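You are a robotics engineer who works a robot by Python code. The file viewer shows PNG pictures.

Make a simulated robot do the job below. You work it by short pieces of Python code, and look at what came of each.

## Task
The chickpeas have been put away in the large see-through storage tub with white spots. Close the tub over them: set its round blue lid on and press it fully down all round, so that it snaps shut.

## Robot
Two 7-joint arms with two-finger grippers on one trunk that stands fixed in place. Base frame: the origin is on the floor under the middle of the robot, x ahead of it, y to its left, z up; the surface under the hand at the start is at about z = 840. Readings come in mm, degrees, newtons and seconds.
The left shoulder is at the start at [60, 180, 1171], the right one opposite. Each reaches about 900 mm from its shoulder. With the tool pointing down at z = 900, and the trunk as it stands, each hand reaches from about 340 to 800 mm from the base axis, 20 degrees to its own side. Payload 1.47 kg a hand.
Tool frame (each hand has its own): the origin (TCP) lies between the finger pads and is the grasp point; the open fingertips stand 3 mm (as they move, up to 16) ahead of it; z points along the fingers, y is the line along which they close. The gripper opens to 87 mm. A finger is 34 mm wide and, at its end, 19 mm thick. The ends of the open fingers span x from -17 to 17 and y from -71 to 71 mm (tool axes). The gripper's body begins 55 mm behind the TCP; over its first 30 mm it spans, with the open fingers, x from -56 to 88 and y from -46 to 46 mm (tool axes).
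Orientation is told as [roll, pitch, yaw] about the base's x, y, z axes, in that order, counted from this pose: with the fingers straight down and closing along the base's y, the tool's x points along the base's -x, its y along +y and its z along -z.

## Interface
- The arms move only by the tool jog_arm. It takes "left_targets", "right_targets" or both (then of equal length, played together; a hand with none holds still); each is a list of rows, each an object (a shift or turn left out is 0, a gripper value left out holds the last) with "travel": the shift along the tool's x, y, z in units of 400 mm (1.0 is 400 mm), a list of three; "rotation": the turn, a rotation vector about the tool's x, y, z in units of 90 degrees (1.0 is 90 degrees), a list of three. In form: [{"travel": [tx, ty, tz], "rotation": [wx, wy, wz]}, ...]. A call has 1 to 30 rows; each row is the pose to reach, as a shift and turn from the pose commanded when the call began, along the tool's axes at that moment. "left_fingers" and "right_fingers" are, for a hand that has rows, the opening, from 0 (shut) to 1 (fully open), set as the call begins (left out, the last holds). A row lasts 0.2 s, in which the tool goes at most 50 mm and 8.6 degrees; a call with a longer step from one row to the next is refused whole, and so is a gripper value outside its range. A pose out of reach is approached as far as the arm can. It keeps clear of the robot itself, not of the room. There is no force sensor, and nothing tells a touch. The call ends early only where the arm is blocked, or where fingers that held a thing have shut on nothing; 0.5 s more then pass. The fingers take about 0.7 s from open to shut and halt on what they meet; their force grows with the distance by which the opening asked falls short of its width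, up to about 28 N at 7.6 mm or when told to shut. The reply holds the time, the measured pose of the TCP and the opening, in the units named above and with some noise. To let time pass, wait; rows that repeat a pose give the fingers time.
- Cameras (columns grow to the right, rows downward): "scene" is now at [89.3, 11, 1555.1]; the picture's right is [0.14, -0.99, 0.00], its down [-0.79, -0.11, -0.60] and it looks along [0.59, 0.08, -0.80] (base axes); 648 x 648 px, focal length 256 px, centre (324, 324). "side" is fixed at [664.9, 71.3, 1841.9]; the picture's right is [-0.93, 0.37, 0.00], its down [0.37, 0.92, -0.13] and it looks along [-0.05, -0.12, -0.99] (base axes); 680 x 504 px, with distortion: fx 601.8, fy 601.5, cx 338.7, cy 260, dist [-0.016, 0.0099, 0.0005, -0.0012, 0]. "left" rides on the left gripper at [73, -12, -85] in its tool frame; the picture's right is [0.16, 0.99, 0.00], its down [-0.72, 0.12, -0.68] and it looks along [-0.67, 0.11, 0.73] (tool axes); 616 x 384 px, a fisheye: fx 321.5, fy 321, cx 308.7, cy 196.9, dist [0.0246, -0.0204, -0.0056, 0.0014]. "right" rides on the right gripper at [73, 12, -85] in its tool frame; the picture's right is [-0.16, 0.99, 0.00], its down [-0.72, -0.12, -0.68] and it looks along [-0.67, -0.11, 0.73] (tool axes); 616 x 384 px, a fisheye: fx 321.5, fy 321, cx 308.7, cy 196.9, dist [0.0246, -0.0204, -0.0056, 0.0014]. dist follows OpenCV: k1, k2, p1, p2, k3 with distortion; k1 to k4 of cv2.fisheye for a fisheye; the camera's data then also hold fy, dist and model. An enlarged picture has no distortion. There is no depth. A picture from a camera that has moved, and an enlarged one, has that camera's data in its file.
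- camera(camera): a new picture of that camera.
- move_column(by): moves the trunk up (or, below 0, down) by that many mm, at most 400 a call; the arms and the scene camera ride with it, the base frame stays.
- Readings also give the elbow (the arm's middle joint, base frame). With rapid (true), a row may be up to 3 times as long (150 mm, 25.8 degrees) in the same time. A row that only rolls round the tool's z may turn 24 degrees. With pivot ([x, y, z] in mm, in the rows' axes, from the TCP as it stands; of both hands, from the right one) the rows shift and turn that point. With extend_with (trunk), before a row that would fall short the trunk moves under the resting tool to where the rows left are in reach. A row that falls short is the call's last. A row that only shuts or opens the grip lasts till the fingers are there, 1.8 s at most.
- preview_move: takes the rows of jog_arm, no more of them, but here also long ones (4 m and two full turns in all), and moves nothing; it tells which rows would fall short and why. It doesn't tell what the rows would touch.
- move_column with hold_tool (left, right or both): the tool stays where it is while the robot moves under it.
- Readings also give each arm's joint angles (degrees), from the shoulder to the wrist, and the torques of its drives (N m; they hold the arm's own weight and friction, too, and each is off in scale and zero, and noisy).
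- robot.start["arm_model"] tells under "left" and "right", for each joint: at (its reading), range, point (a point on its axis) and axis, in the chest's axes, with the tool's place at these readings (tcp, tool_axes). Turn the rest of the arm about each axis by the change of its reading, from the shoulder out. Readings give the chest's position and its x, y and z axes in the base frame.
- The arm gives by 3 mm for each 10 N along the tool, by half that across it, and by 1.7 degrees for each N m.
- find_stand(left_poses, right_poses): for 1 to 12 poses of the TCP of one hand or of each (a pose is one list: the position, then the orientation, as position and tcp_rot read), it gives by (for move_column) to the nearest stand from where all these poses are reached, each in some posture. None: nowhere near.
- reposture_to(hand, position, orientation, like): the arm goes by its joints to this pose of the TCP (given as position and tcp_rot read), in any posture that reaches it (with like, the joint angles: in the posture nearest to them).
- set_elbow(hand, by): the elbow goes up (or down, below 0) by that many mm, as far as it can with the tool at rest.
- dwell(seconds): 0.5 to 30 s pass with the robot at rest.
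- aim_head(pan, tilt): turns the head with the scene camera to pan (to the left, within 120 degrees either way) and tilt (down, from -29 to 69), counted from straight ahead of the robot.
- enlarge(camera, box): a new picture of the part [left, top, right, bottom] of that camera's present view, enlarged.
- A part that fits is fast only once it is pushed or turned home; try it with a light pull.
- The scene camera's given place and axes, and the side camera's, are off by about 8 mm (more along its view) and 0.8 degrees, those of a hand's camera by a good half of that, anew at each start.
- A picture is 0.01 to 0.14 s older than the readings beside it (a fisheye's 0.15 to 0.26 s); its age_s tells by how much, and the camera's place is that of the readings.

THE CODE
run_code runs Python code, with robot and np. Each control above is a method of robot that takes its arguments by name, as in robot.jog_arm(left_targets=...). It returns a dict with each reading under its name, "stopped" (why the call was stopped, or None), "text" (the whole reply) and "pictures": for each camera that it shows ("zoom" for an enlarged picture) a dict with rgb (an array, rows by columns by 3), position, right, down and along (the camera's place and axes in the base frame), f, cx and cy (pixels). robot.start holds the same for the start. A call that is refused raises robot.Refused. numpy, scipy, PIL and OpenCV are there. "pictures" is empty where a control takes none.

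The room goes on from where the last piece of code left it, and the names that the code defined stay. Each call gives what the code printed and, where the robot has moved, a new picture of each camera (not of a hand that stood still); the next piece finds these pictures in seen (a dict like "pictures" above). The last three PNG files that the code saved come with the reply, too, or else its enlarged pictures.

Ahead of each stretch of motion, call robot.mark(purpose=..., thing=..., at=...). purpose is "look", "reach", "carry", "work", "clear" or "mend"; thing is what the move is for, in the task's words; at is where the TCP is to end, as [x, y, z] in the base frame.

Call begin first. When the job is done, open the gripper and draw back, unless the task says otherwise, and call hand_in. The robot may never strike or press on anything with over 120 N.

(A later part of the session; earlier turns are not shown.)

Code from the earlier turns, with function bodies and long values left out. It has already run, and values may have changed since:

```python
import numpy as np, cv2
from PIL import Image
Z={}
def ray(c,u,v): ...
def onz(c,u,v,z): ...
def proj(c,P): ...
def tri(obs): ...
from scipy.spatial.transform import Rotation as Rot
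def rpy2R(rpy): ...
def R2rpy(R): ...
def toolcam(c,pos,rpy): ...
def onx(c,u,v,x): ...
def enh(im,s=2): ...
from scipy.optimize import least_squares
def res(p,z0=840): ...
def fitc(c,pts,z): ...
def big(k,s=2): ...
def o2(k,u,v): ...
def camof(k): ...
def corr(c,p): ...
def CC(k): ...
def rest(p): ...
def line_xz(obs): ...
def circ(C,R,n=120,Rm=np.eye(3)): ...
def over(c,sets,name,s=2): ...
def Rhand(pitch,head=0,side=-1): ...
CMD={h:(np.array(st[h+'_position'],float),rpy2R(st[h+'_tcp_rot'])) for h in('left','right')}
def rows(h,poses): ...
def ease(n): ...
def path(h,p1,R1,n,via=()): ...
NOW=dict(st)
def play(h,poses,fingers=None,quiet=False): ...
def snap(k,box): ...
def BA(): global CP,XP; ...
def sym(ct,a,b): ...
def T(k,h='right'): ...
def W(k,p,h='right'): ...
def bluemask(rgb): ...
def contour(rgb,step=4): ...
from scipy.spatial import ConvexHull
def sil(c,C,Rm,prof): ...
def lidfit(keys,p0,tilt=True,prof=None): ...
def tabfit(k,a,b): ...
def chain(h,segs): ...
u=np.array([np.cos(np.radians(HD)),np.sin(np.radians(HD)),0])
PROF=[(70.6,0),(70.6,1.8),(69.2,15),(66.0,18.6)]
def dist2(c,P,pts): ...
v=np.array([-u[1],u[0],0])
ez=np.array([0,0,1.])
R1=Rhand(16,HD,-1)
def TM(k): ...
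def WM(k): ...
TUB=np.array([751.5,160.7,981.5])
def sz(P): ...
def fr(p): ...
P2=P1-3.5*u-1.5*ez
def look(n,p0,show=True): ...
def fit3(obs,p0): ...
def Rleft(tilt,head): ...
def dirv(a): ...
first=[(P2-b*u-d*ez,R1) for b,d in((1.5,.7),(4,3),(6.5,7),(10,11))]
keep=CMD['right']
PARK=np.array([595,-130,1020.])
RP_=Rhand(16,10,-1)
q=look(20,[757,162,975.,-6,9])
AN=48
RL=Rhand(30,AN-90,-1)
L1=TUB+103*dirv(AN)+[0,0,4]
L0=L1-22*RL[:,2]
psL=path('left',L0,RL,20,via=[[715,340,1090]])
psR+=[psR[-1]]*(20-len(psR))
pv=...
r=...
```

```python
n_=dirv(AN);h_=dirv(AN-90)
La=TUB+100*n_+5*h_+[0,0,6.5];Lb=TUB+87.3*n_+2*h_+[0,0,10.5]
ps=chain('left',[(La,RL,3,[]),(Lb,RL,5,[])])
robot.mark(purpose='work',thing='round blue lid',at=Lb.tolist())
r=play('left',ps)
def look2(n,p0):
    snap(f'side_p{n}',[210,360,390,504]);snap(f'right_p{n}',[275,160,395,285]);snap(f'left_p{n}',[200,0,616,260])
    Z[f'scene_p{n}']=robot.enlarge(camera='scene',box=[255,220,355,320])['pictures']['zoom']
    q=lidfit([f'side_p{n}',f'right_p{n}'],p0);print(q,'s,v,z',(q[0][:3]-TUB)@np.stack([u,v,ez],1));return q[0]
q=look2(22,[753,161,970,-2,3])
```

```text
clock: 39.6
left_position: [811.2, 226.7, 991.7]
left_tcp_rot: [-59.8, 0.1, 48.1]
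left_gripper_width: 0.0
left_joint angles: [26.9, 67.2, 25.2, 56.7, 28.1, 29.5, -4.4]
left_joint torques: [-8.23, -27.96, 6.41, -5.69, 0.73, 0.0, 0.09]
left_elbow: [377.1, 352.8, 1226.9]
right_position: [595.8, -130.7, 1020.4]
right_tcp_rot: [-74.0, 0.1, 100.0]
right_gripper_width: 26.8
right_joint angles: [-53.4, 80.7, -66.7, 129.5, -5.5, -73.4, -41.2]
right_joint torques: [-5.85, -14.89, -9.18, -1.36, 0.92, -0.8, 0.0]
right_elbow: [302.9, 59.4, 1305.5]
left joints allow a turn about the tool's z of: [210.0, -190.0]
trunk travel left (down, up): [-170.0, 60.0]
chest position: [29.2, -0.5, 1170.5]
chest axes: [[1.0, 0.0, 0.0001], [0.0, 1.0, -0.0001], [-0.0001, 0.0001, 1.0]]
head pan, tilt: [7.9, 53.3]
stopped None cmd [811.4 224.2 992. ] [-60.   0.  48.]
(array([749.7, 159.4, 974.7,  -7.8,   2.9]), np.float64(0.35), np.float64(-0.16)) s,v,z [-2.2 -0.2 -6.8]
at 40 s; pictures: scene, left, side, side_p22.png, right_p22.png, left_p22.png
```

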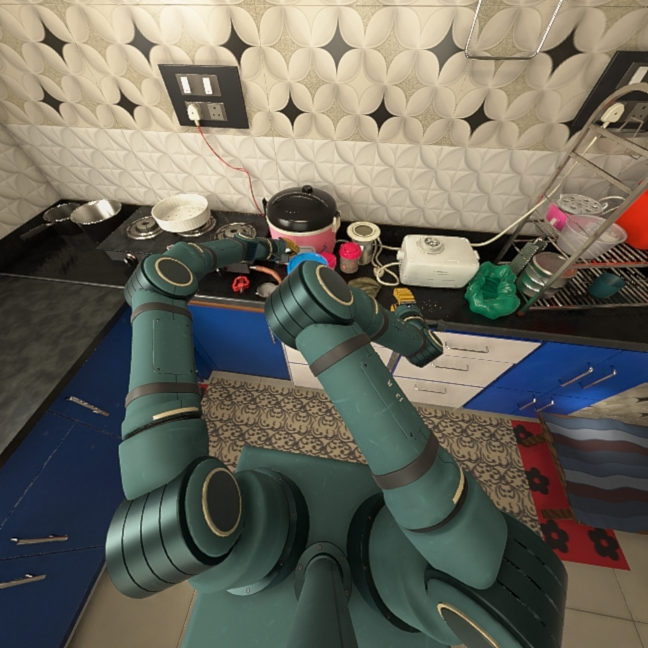

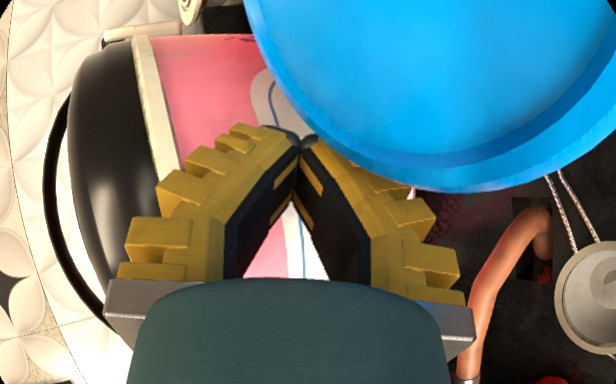

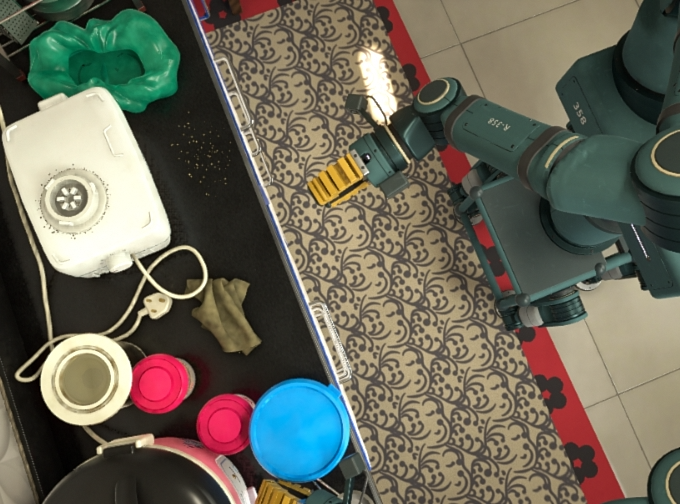

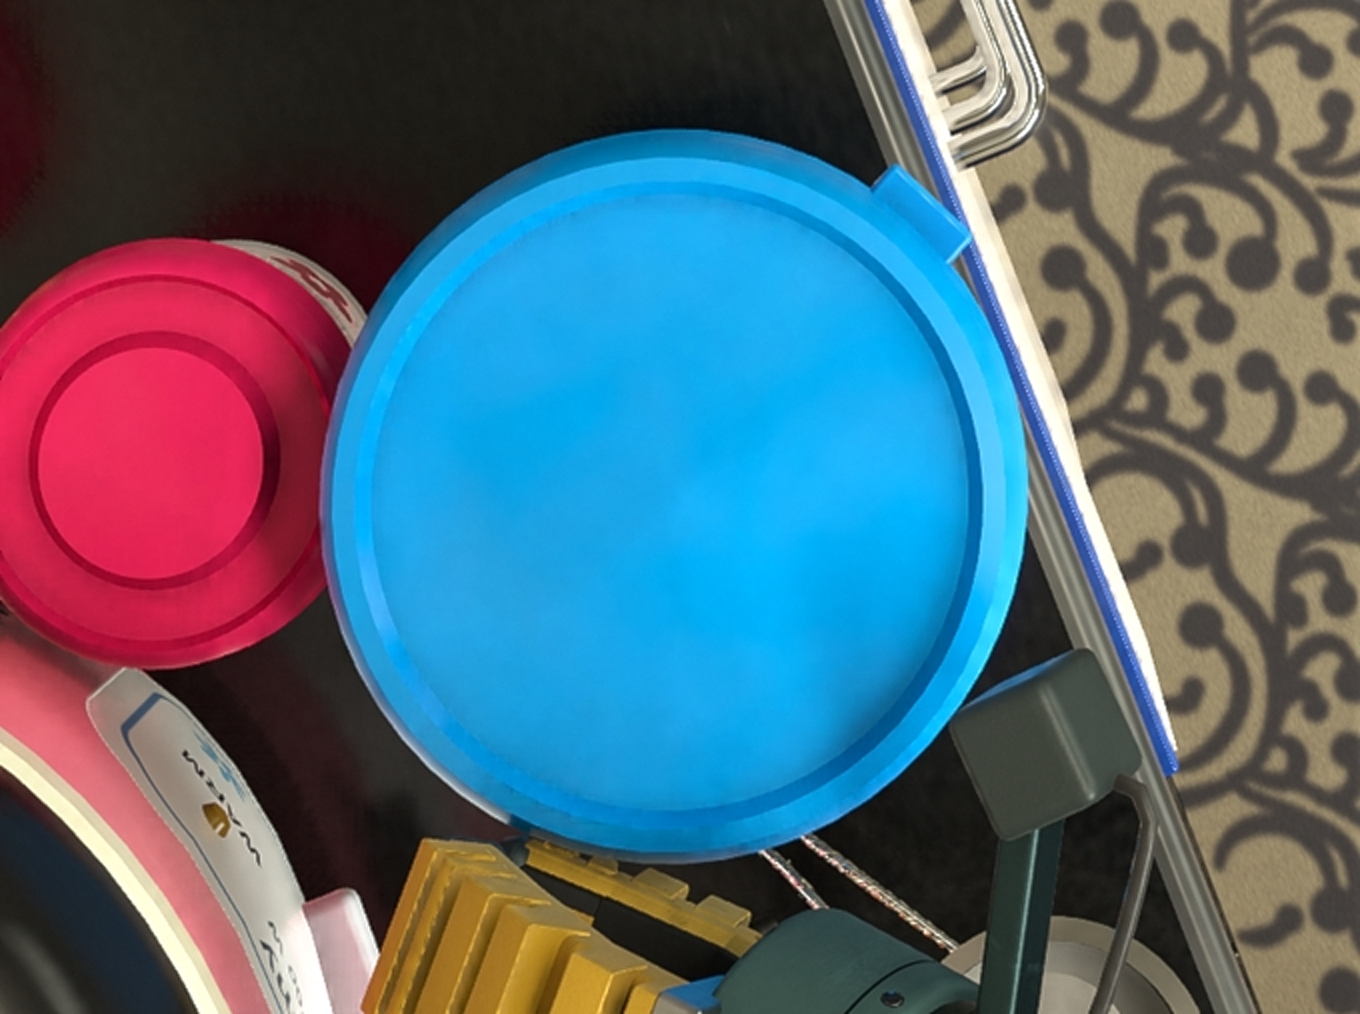

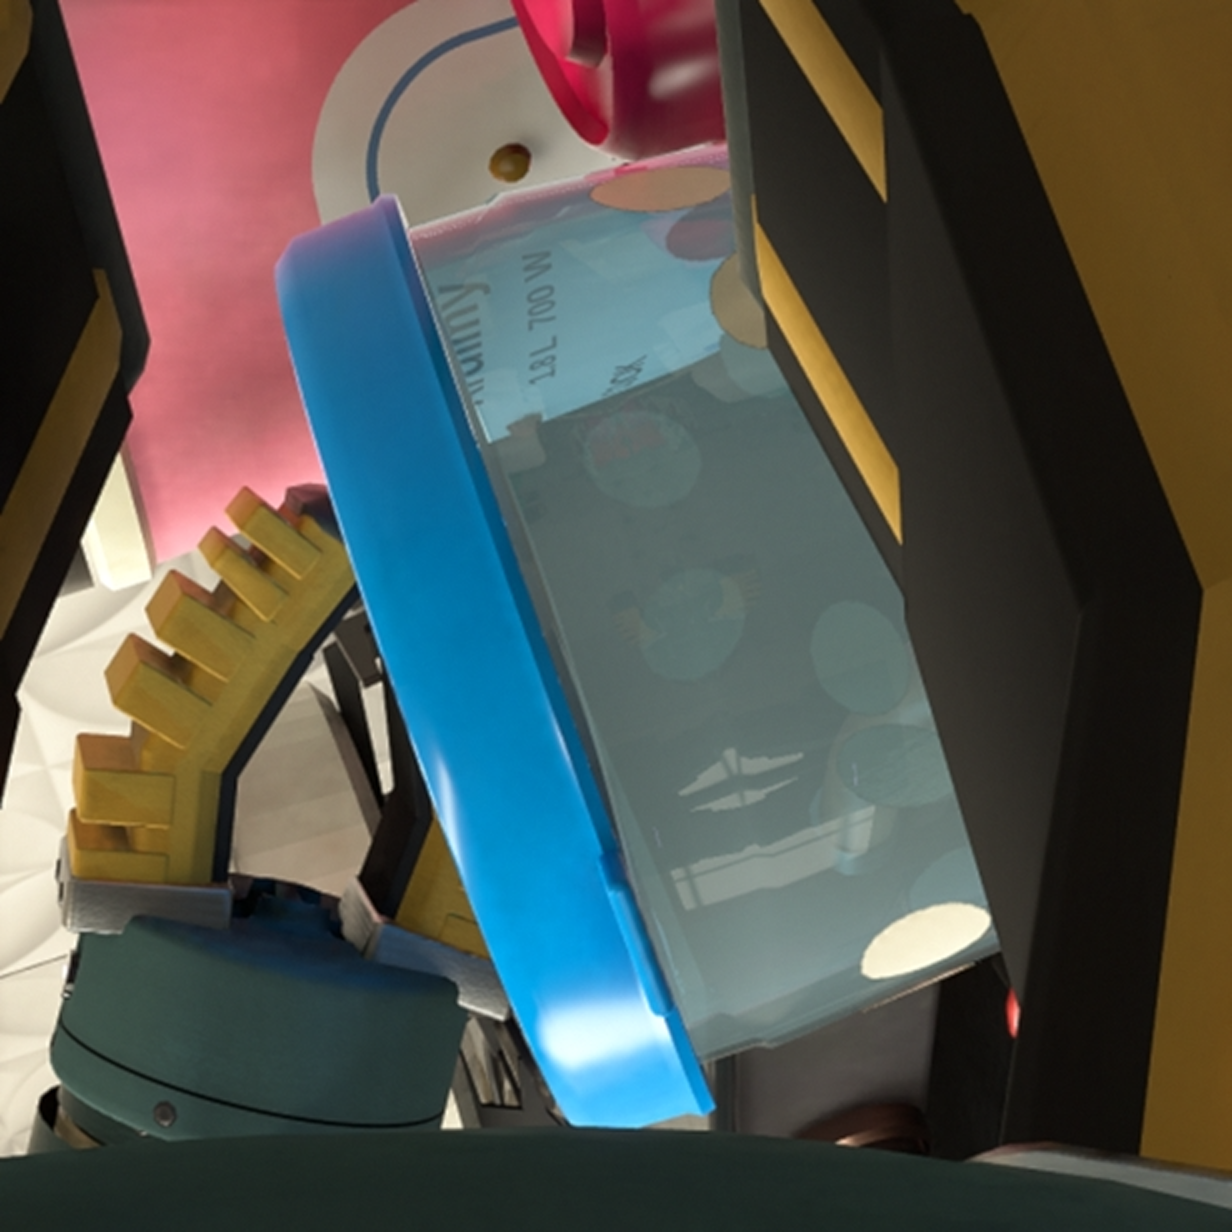

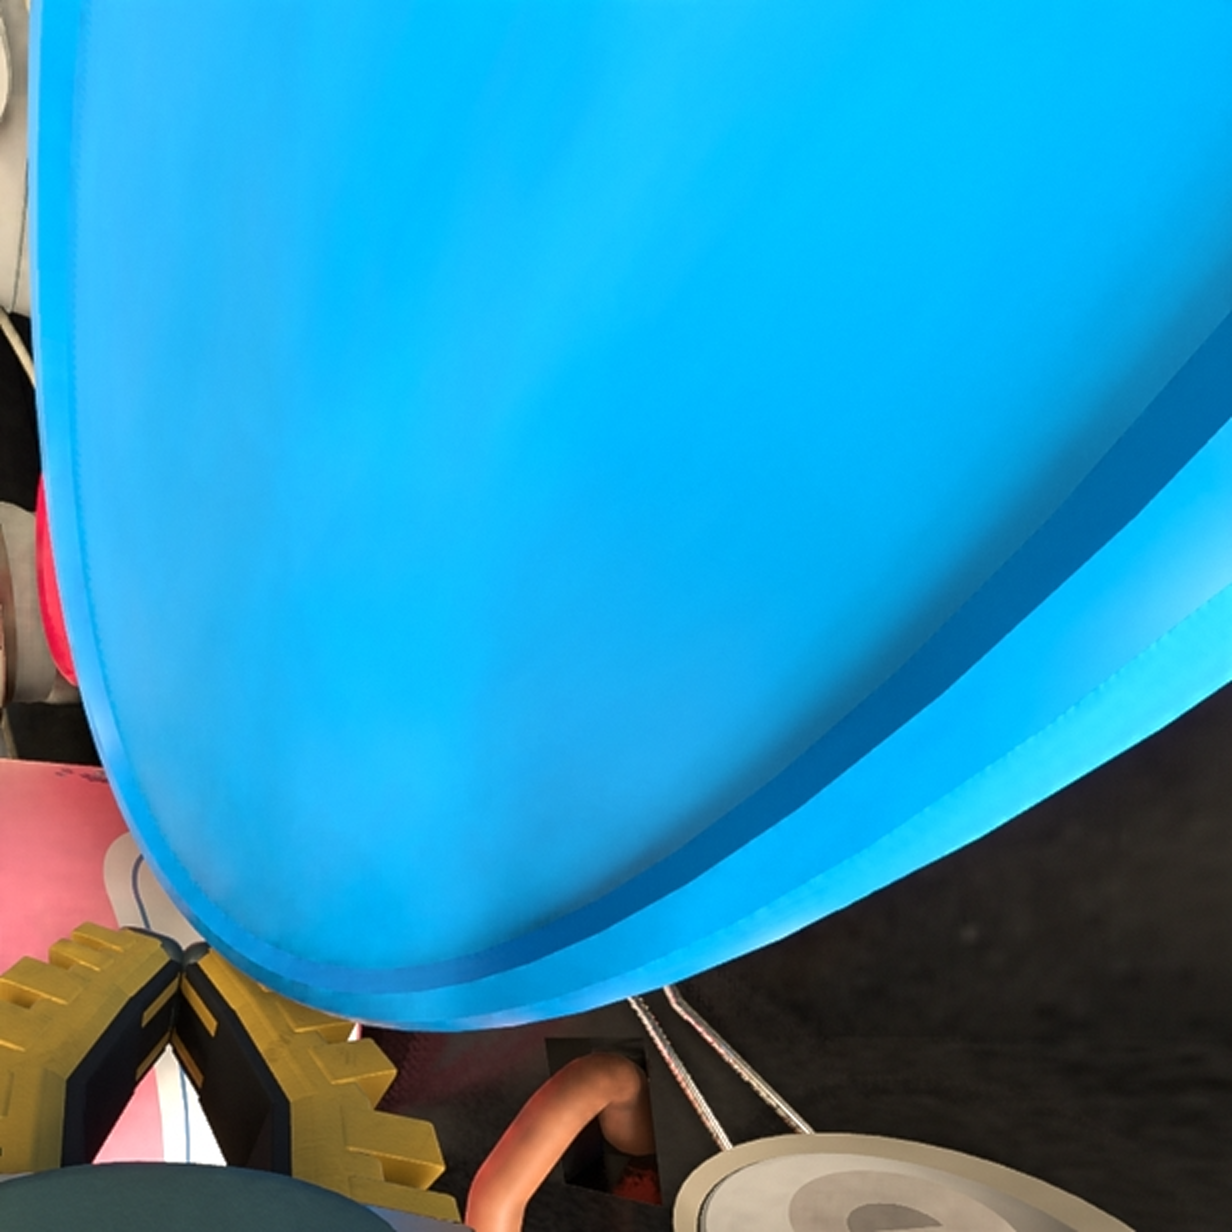

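```python
from scipy.ndimage import map_coordinates,gaussian_filter
def edgefit(keys,p0,iters=(7,4,3,2),cams=None,verbose=False):
    p=np.array(p0,float);ims={k:gaussian_filter(Z[k]['rgb'].astype(float),(0.8,0.8,0)) for k in keys};cs={k:CC(k) for k in keys}
    if cams: cs.update(cams)
    for rng in iters:
        Rm=Rot.from_rotvec([p[3],p[4],0],degrees=True).as_matrix();obs={}
        for k in keys:
            c=cs[k];uv=proj(c,np.vstack([circ(p[:3]+Rm@[0,0,z],r_,120,Rm) for r_,z in PROF]));hv=uv[ConvexHull(uv).vertices]
            hv=np.vstack([hv,hv[:1]]);L=np.r_[0,np.cumsum(np.linalg.norm(np.diff(hv,axis=0),axis=1))];t=np.linspace(0,L[-1],200,endpoint=False)
            P=np.stack([np.interp(t,L,hv[:,0]),np.interp(t,L,hv[:,1])],1);Tn=np.roll(P,-1,0)-np.roll(P,1,0);N=np.stack([Tn[:,1],-Tn[:,0]],1);N/=np.linalg.norm(N,axis=1)[:,None]
            sc=c['f']/np.linalg.norm(p[:3]-c['position']);ds=np.arange(-rng*sc,rng*sc,.25);out=[]
            for a,n in zip(P,N):
                xy=a+ds[:,None]*n-0.5
                if xy.min()<1 or xy[:,0].max()>c['rgb'].shape[1]-2 or xy[:,1].max()>c['rgb'].shape[0]-2: continue
                pr_=np.stack([map_coordinates(ims[k][...,i],[xy[:,1],xy[:,0]],order=1) for i in range(3)],1)
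                g=np.linalg.norm(pr_[4:]-pr_[:-4],axis=1);i=g.argmax();ins=pr_[max(i-8,0)]
                if g[i]>14 and ins[2]>ins[0]+50 and 0<i<len(g)-1: out.append(a+ds[i+2]*n)
            obs[k]=np.array(out)
        def f(p):
            Rm=Rot.from_rotvec([p[3],p[4],0],degrees=True).as_matrix();r=[]
            for k in keys:
                c=cs[k];eq=sil(c,p[:3],Rm,PROF);r.append((obs[k]@eq[:,:2].T+eq[:,2]).max(1)*np.linalg.norm(p[:3]-c['position'])/c['f'])
            return np.concatenate(r)
        s=least_squares(f,p,loss='cauchy',f_scale=.7);p=s.x
    print('lid',p,'med',np.median(abs(s.fun)).round(2),{k:len(o) for k,o in obs.items()});return p
q=edgefit(['side_p22','right_p22','scene_p22'],[750,159.5,973,0,0])
def showlid(k,q,c=None):
    Lr=Rot.from_rotvec([q[3],q[4],0],degrees=True).as_matrix()
    over(c or CC(k),[circ(TUB,64.3,90)]+[circ(q[:3]+Lr@[0,0,z],r_,90,Lr) for r_,z in (PROF[0],PROF[3])]+[circ(TUB-[0,0,20],65,90)],'o_'+k)
showlid('right_p22',q);showlid('scene_p22',q);showlid('side_p22',q)
edgefit(['side_lid2','scene_lid','right_lid2','left_lid'],[751,-230,839,0,0]);
```

```text
lid [751.9 160.4 969.6   3.3  -0.2] med 0.32 {'side_p22': 145, 'right_p22': 63, 'scene_p22': 91}
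lid [ 750.5 -230.2  839.9    0.    -0. ] med 0.22 {'side_lid2': 175, 'scene_lid': 186, 'right_lid2': 184, 'left_lid': 189}
at 40 s; pictures: o_right_p22.png, o_scene_p22.png, o_side_p22.png
```

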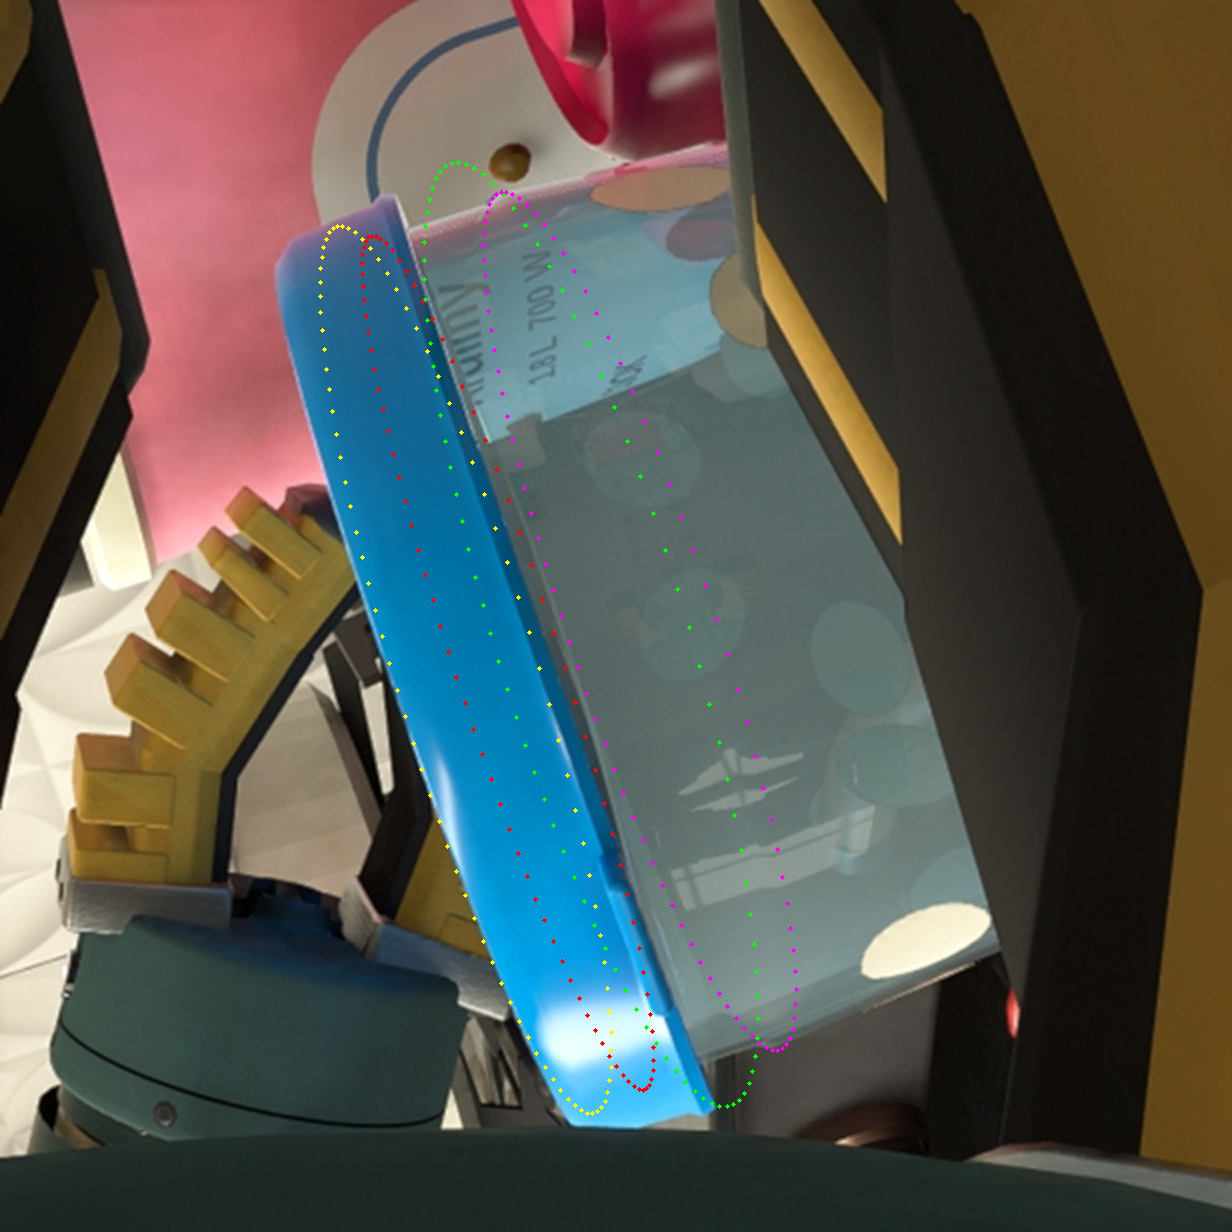

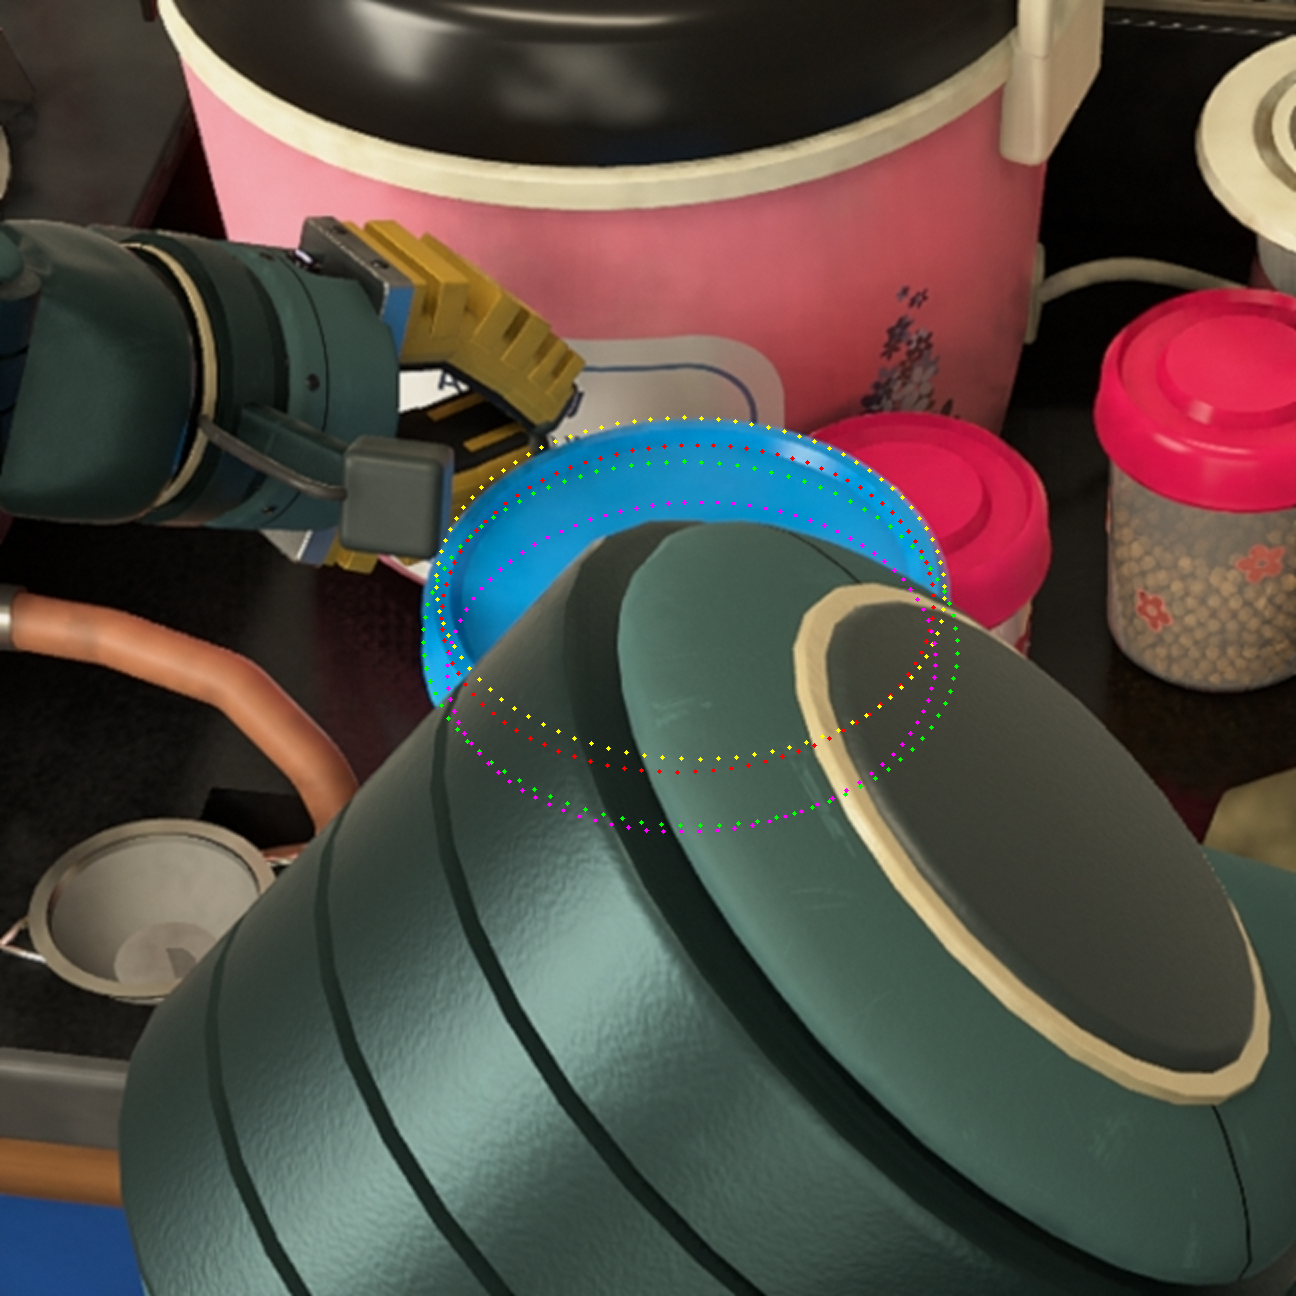

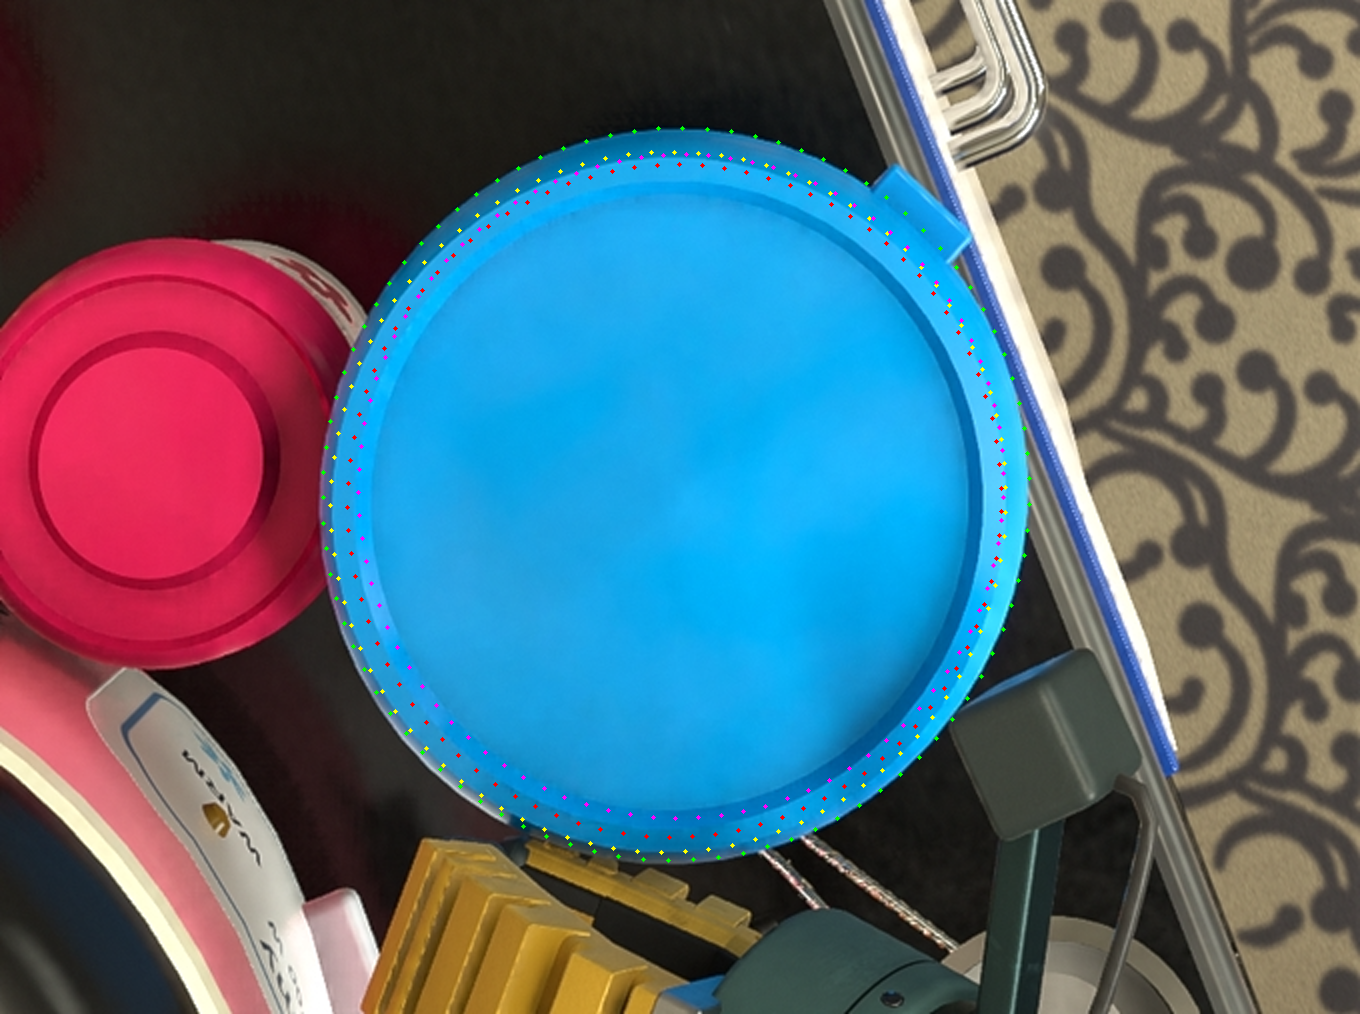

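```python
q=edgefit(['side_p22','right_p22','scene_p22'],[749.7,159.4,974.7,-7.8,2.9],iters=(4,3,2))
showlid('right_p22',q)
snap('right_p22b',[295,195,360,265]);Image.fromarray(enh(Z['right_p22b']['rgb'])).save('right_p22b.png')
print(seen.keys())
cur=robot.camera(camera='right')['pictures']['right']['rgb']
print(proj(CC('right_p22'),[XP['s1'],XP['warm']])*2)
print(onz(CC('side_p22'),894/2,165/2,981),onz(CC('side_p22'),973/2,239/2,981))
```

```text
lid [751.5 159.4 975.   -7.3   3.2] med 0.41 {'side_p22': 142, 'right_p22': 165, 'scene_p22': 45}
dict_keys(['scene', 'right', 'left', 'side'])
[[919.1 940.6]
 [508.6 157.8]]
[687.8 117.  981. ] [678.5 136.2 981. ]
at 40 s; pictures: o_right_p22.png, right_p22b.png
```

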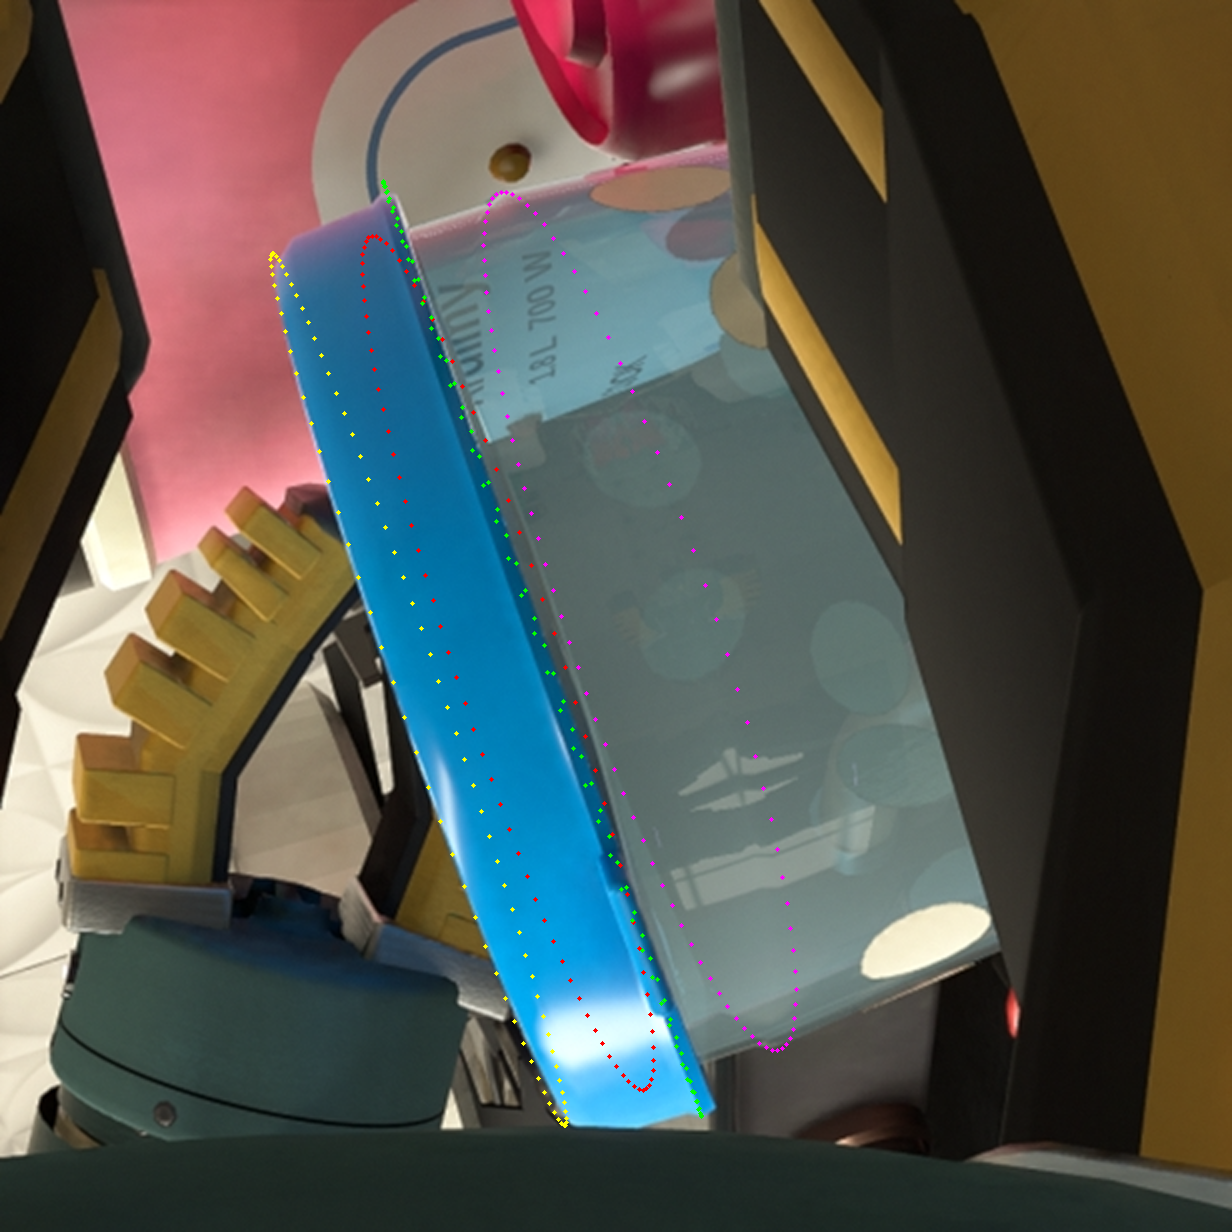

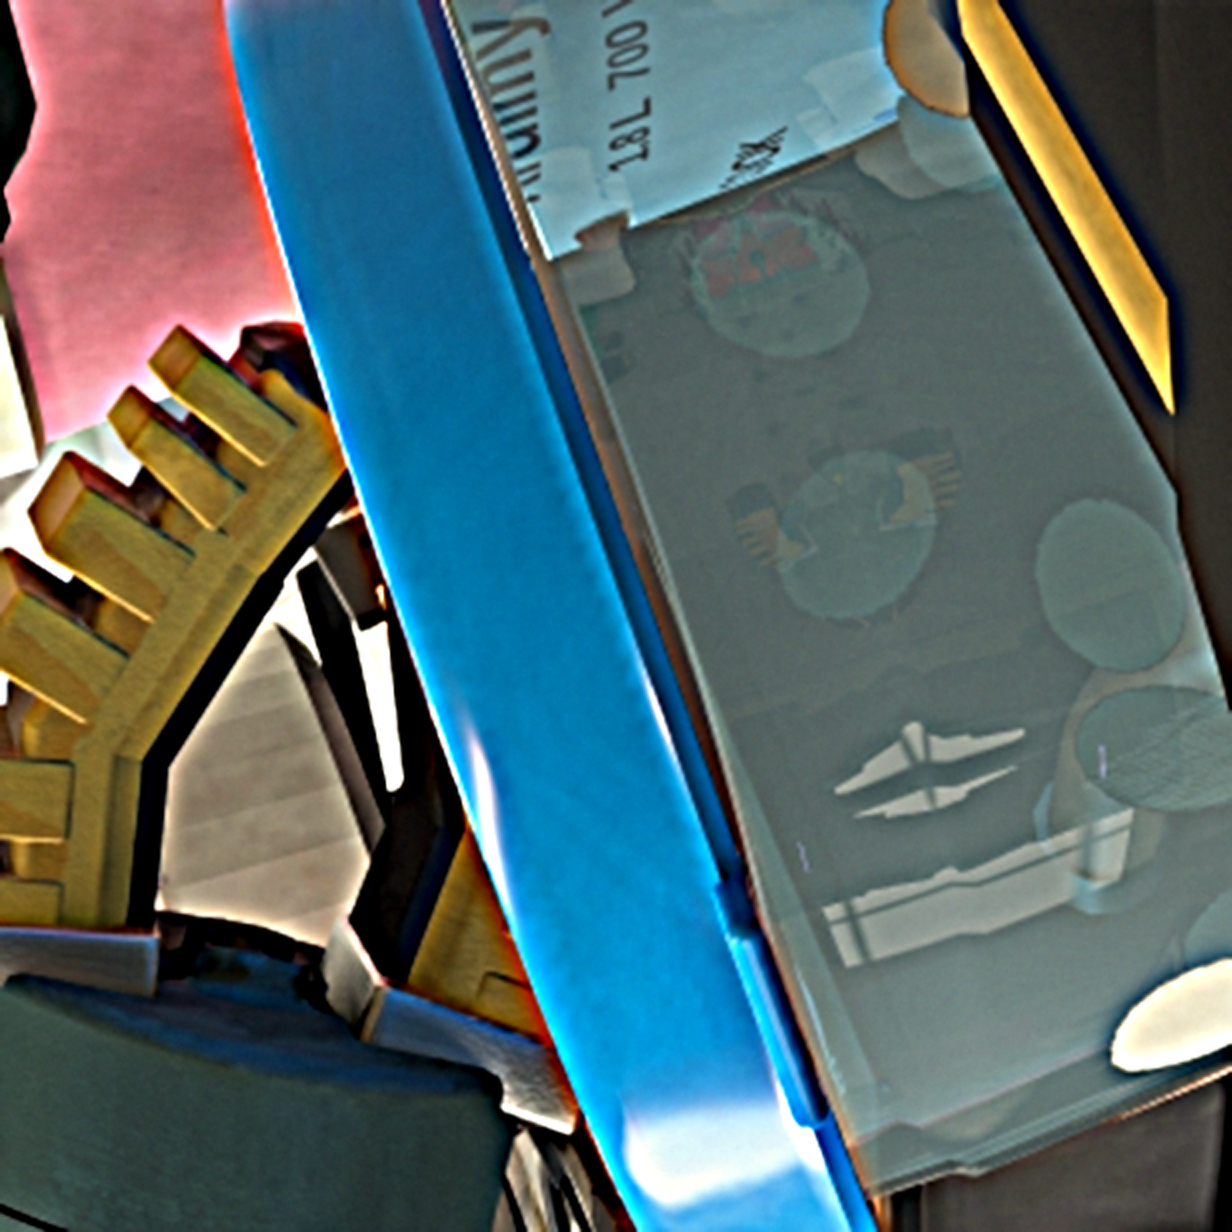

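```python
import glob
fs=sorted(glob.glob('*_right.png'));print(fs[-6:])
snap('right_p22c',[300,90,440,290]);
```

```text
[]
at 40 s; pictures: right_p22c.png
```

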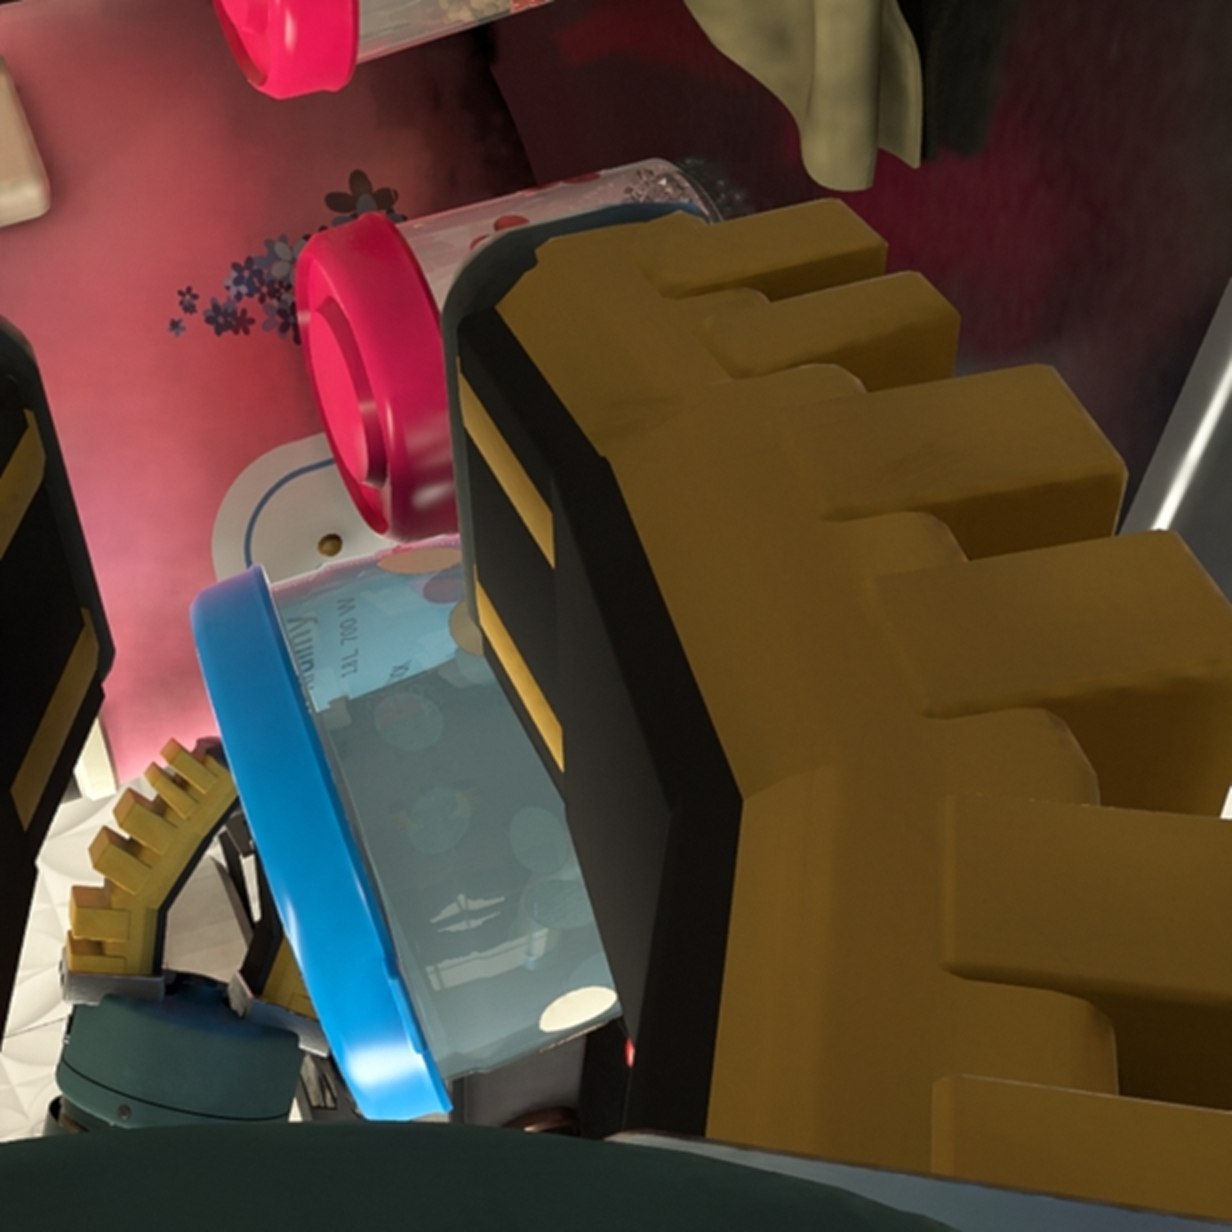

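```python
RV=Rhand(90,AN-90,-1)
C1=TUB+20*dirv(247);C1[2]=1008
ps=chain('left',[(C1+[0,0,24],RV,13,[Lb+8*n_+[0,0,50],TUB+[10,15,80]]),(C1,RV,5,[])])
pv=robot.preview_move(left_targets=rows('left',ps+[(C1-[0,0,30],RV)]))['text'];print(pv)
if 'every row' in pv:
    robot.mark(purpose='work',thing='round blue lid',at=C1.tolist())
    r=play('left',ps)
    snap('side_p23',[210,360,390,504]);snap('right_p23',[275,160,395,285]);snap('scene_p23',[255,220,355,320])
```

```text
every row is in reach
clock: 43.5
left_position: [742.7, 143.0, 1006.4]
left_tcp_rot: [0.0, 0.1, 48.0]
left_gripper_width: 0.0
left_joint angles: [-10.5, 71.0, -21.2, 39.7, -0.1, 71.7, 51.1]
left_joint torques: [-8.78, -27.77, 0.27, -7.52, 0.12, -0.06, 0.07]
left_elbow: [412.0, 160.2, 1269.5]
right_position: [596.0, -130.8, 1020.3]
right_tcp_rot: [-74.0, 0.1, 100.0]
right_gripper_width: 26.8
right_joint angles: [-53.4, 80.7, -66.7, 129.5, -5.5, -73.4, -41.2]
right_joint torques: [-5.85, -14.99, -9.05, -1.53, 0.94, -0.79, 0.0]
right_elbow: [302.9, 59.4, 1305.5]
left joints allow a turn about the tool's z of: [240.0, -40.0]
trunk travel left (down, up): [-170.0, 60.0]
chest position: [29.4, -0.6, 1170.5]
chest axes: [[1.0, 0.0, -0.0001], [0.0, 1.0, 0.0], [0.0001, 0.0, 1.0]]
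head pan, tilt: [7.9, 53.3]
stopped None cmd [ 743.7  142.3 1008. ] [-0.  0. 48.]
at 44 s; pictures: scene, left, side, side_p23.png, right_p23.png, scene_p23.png
```

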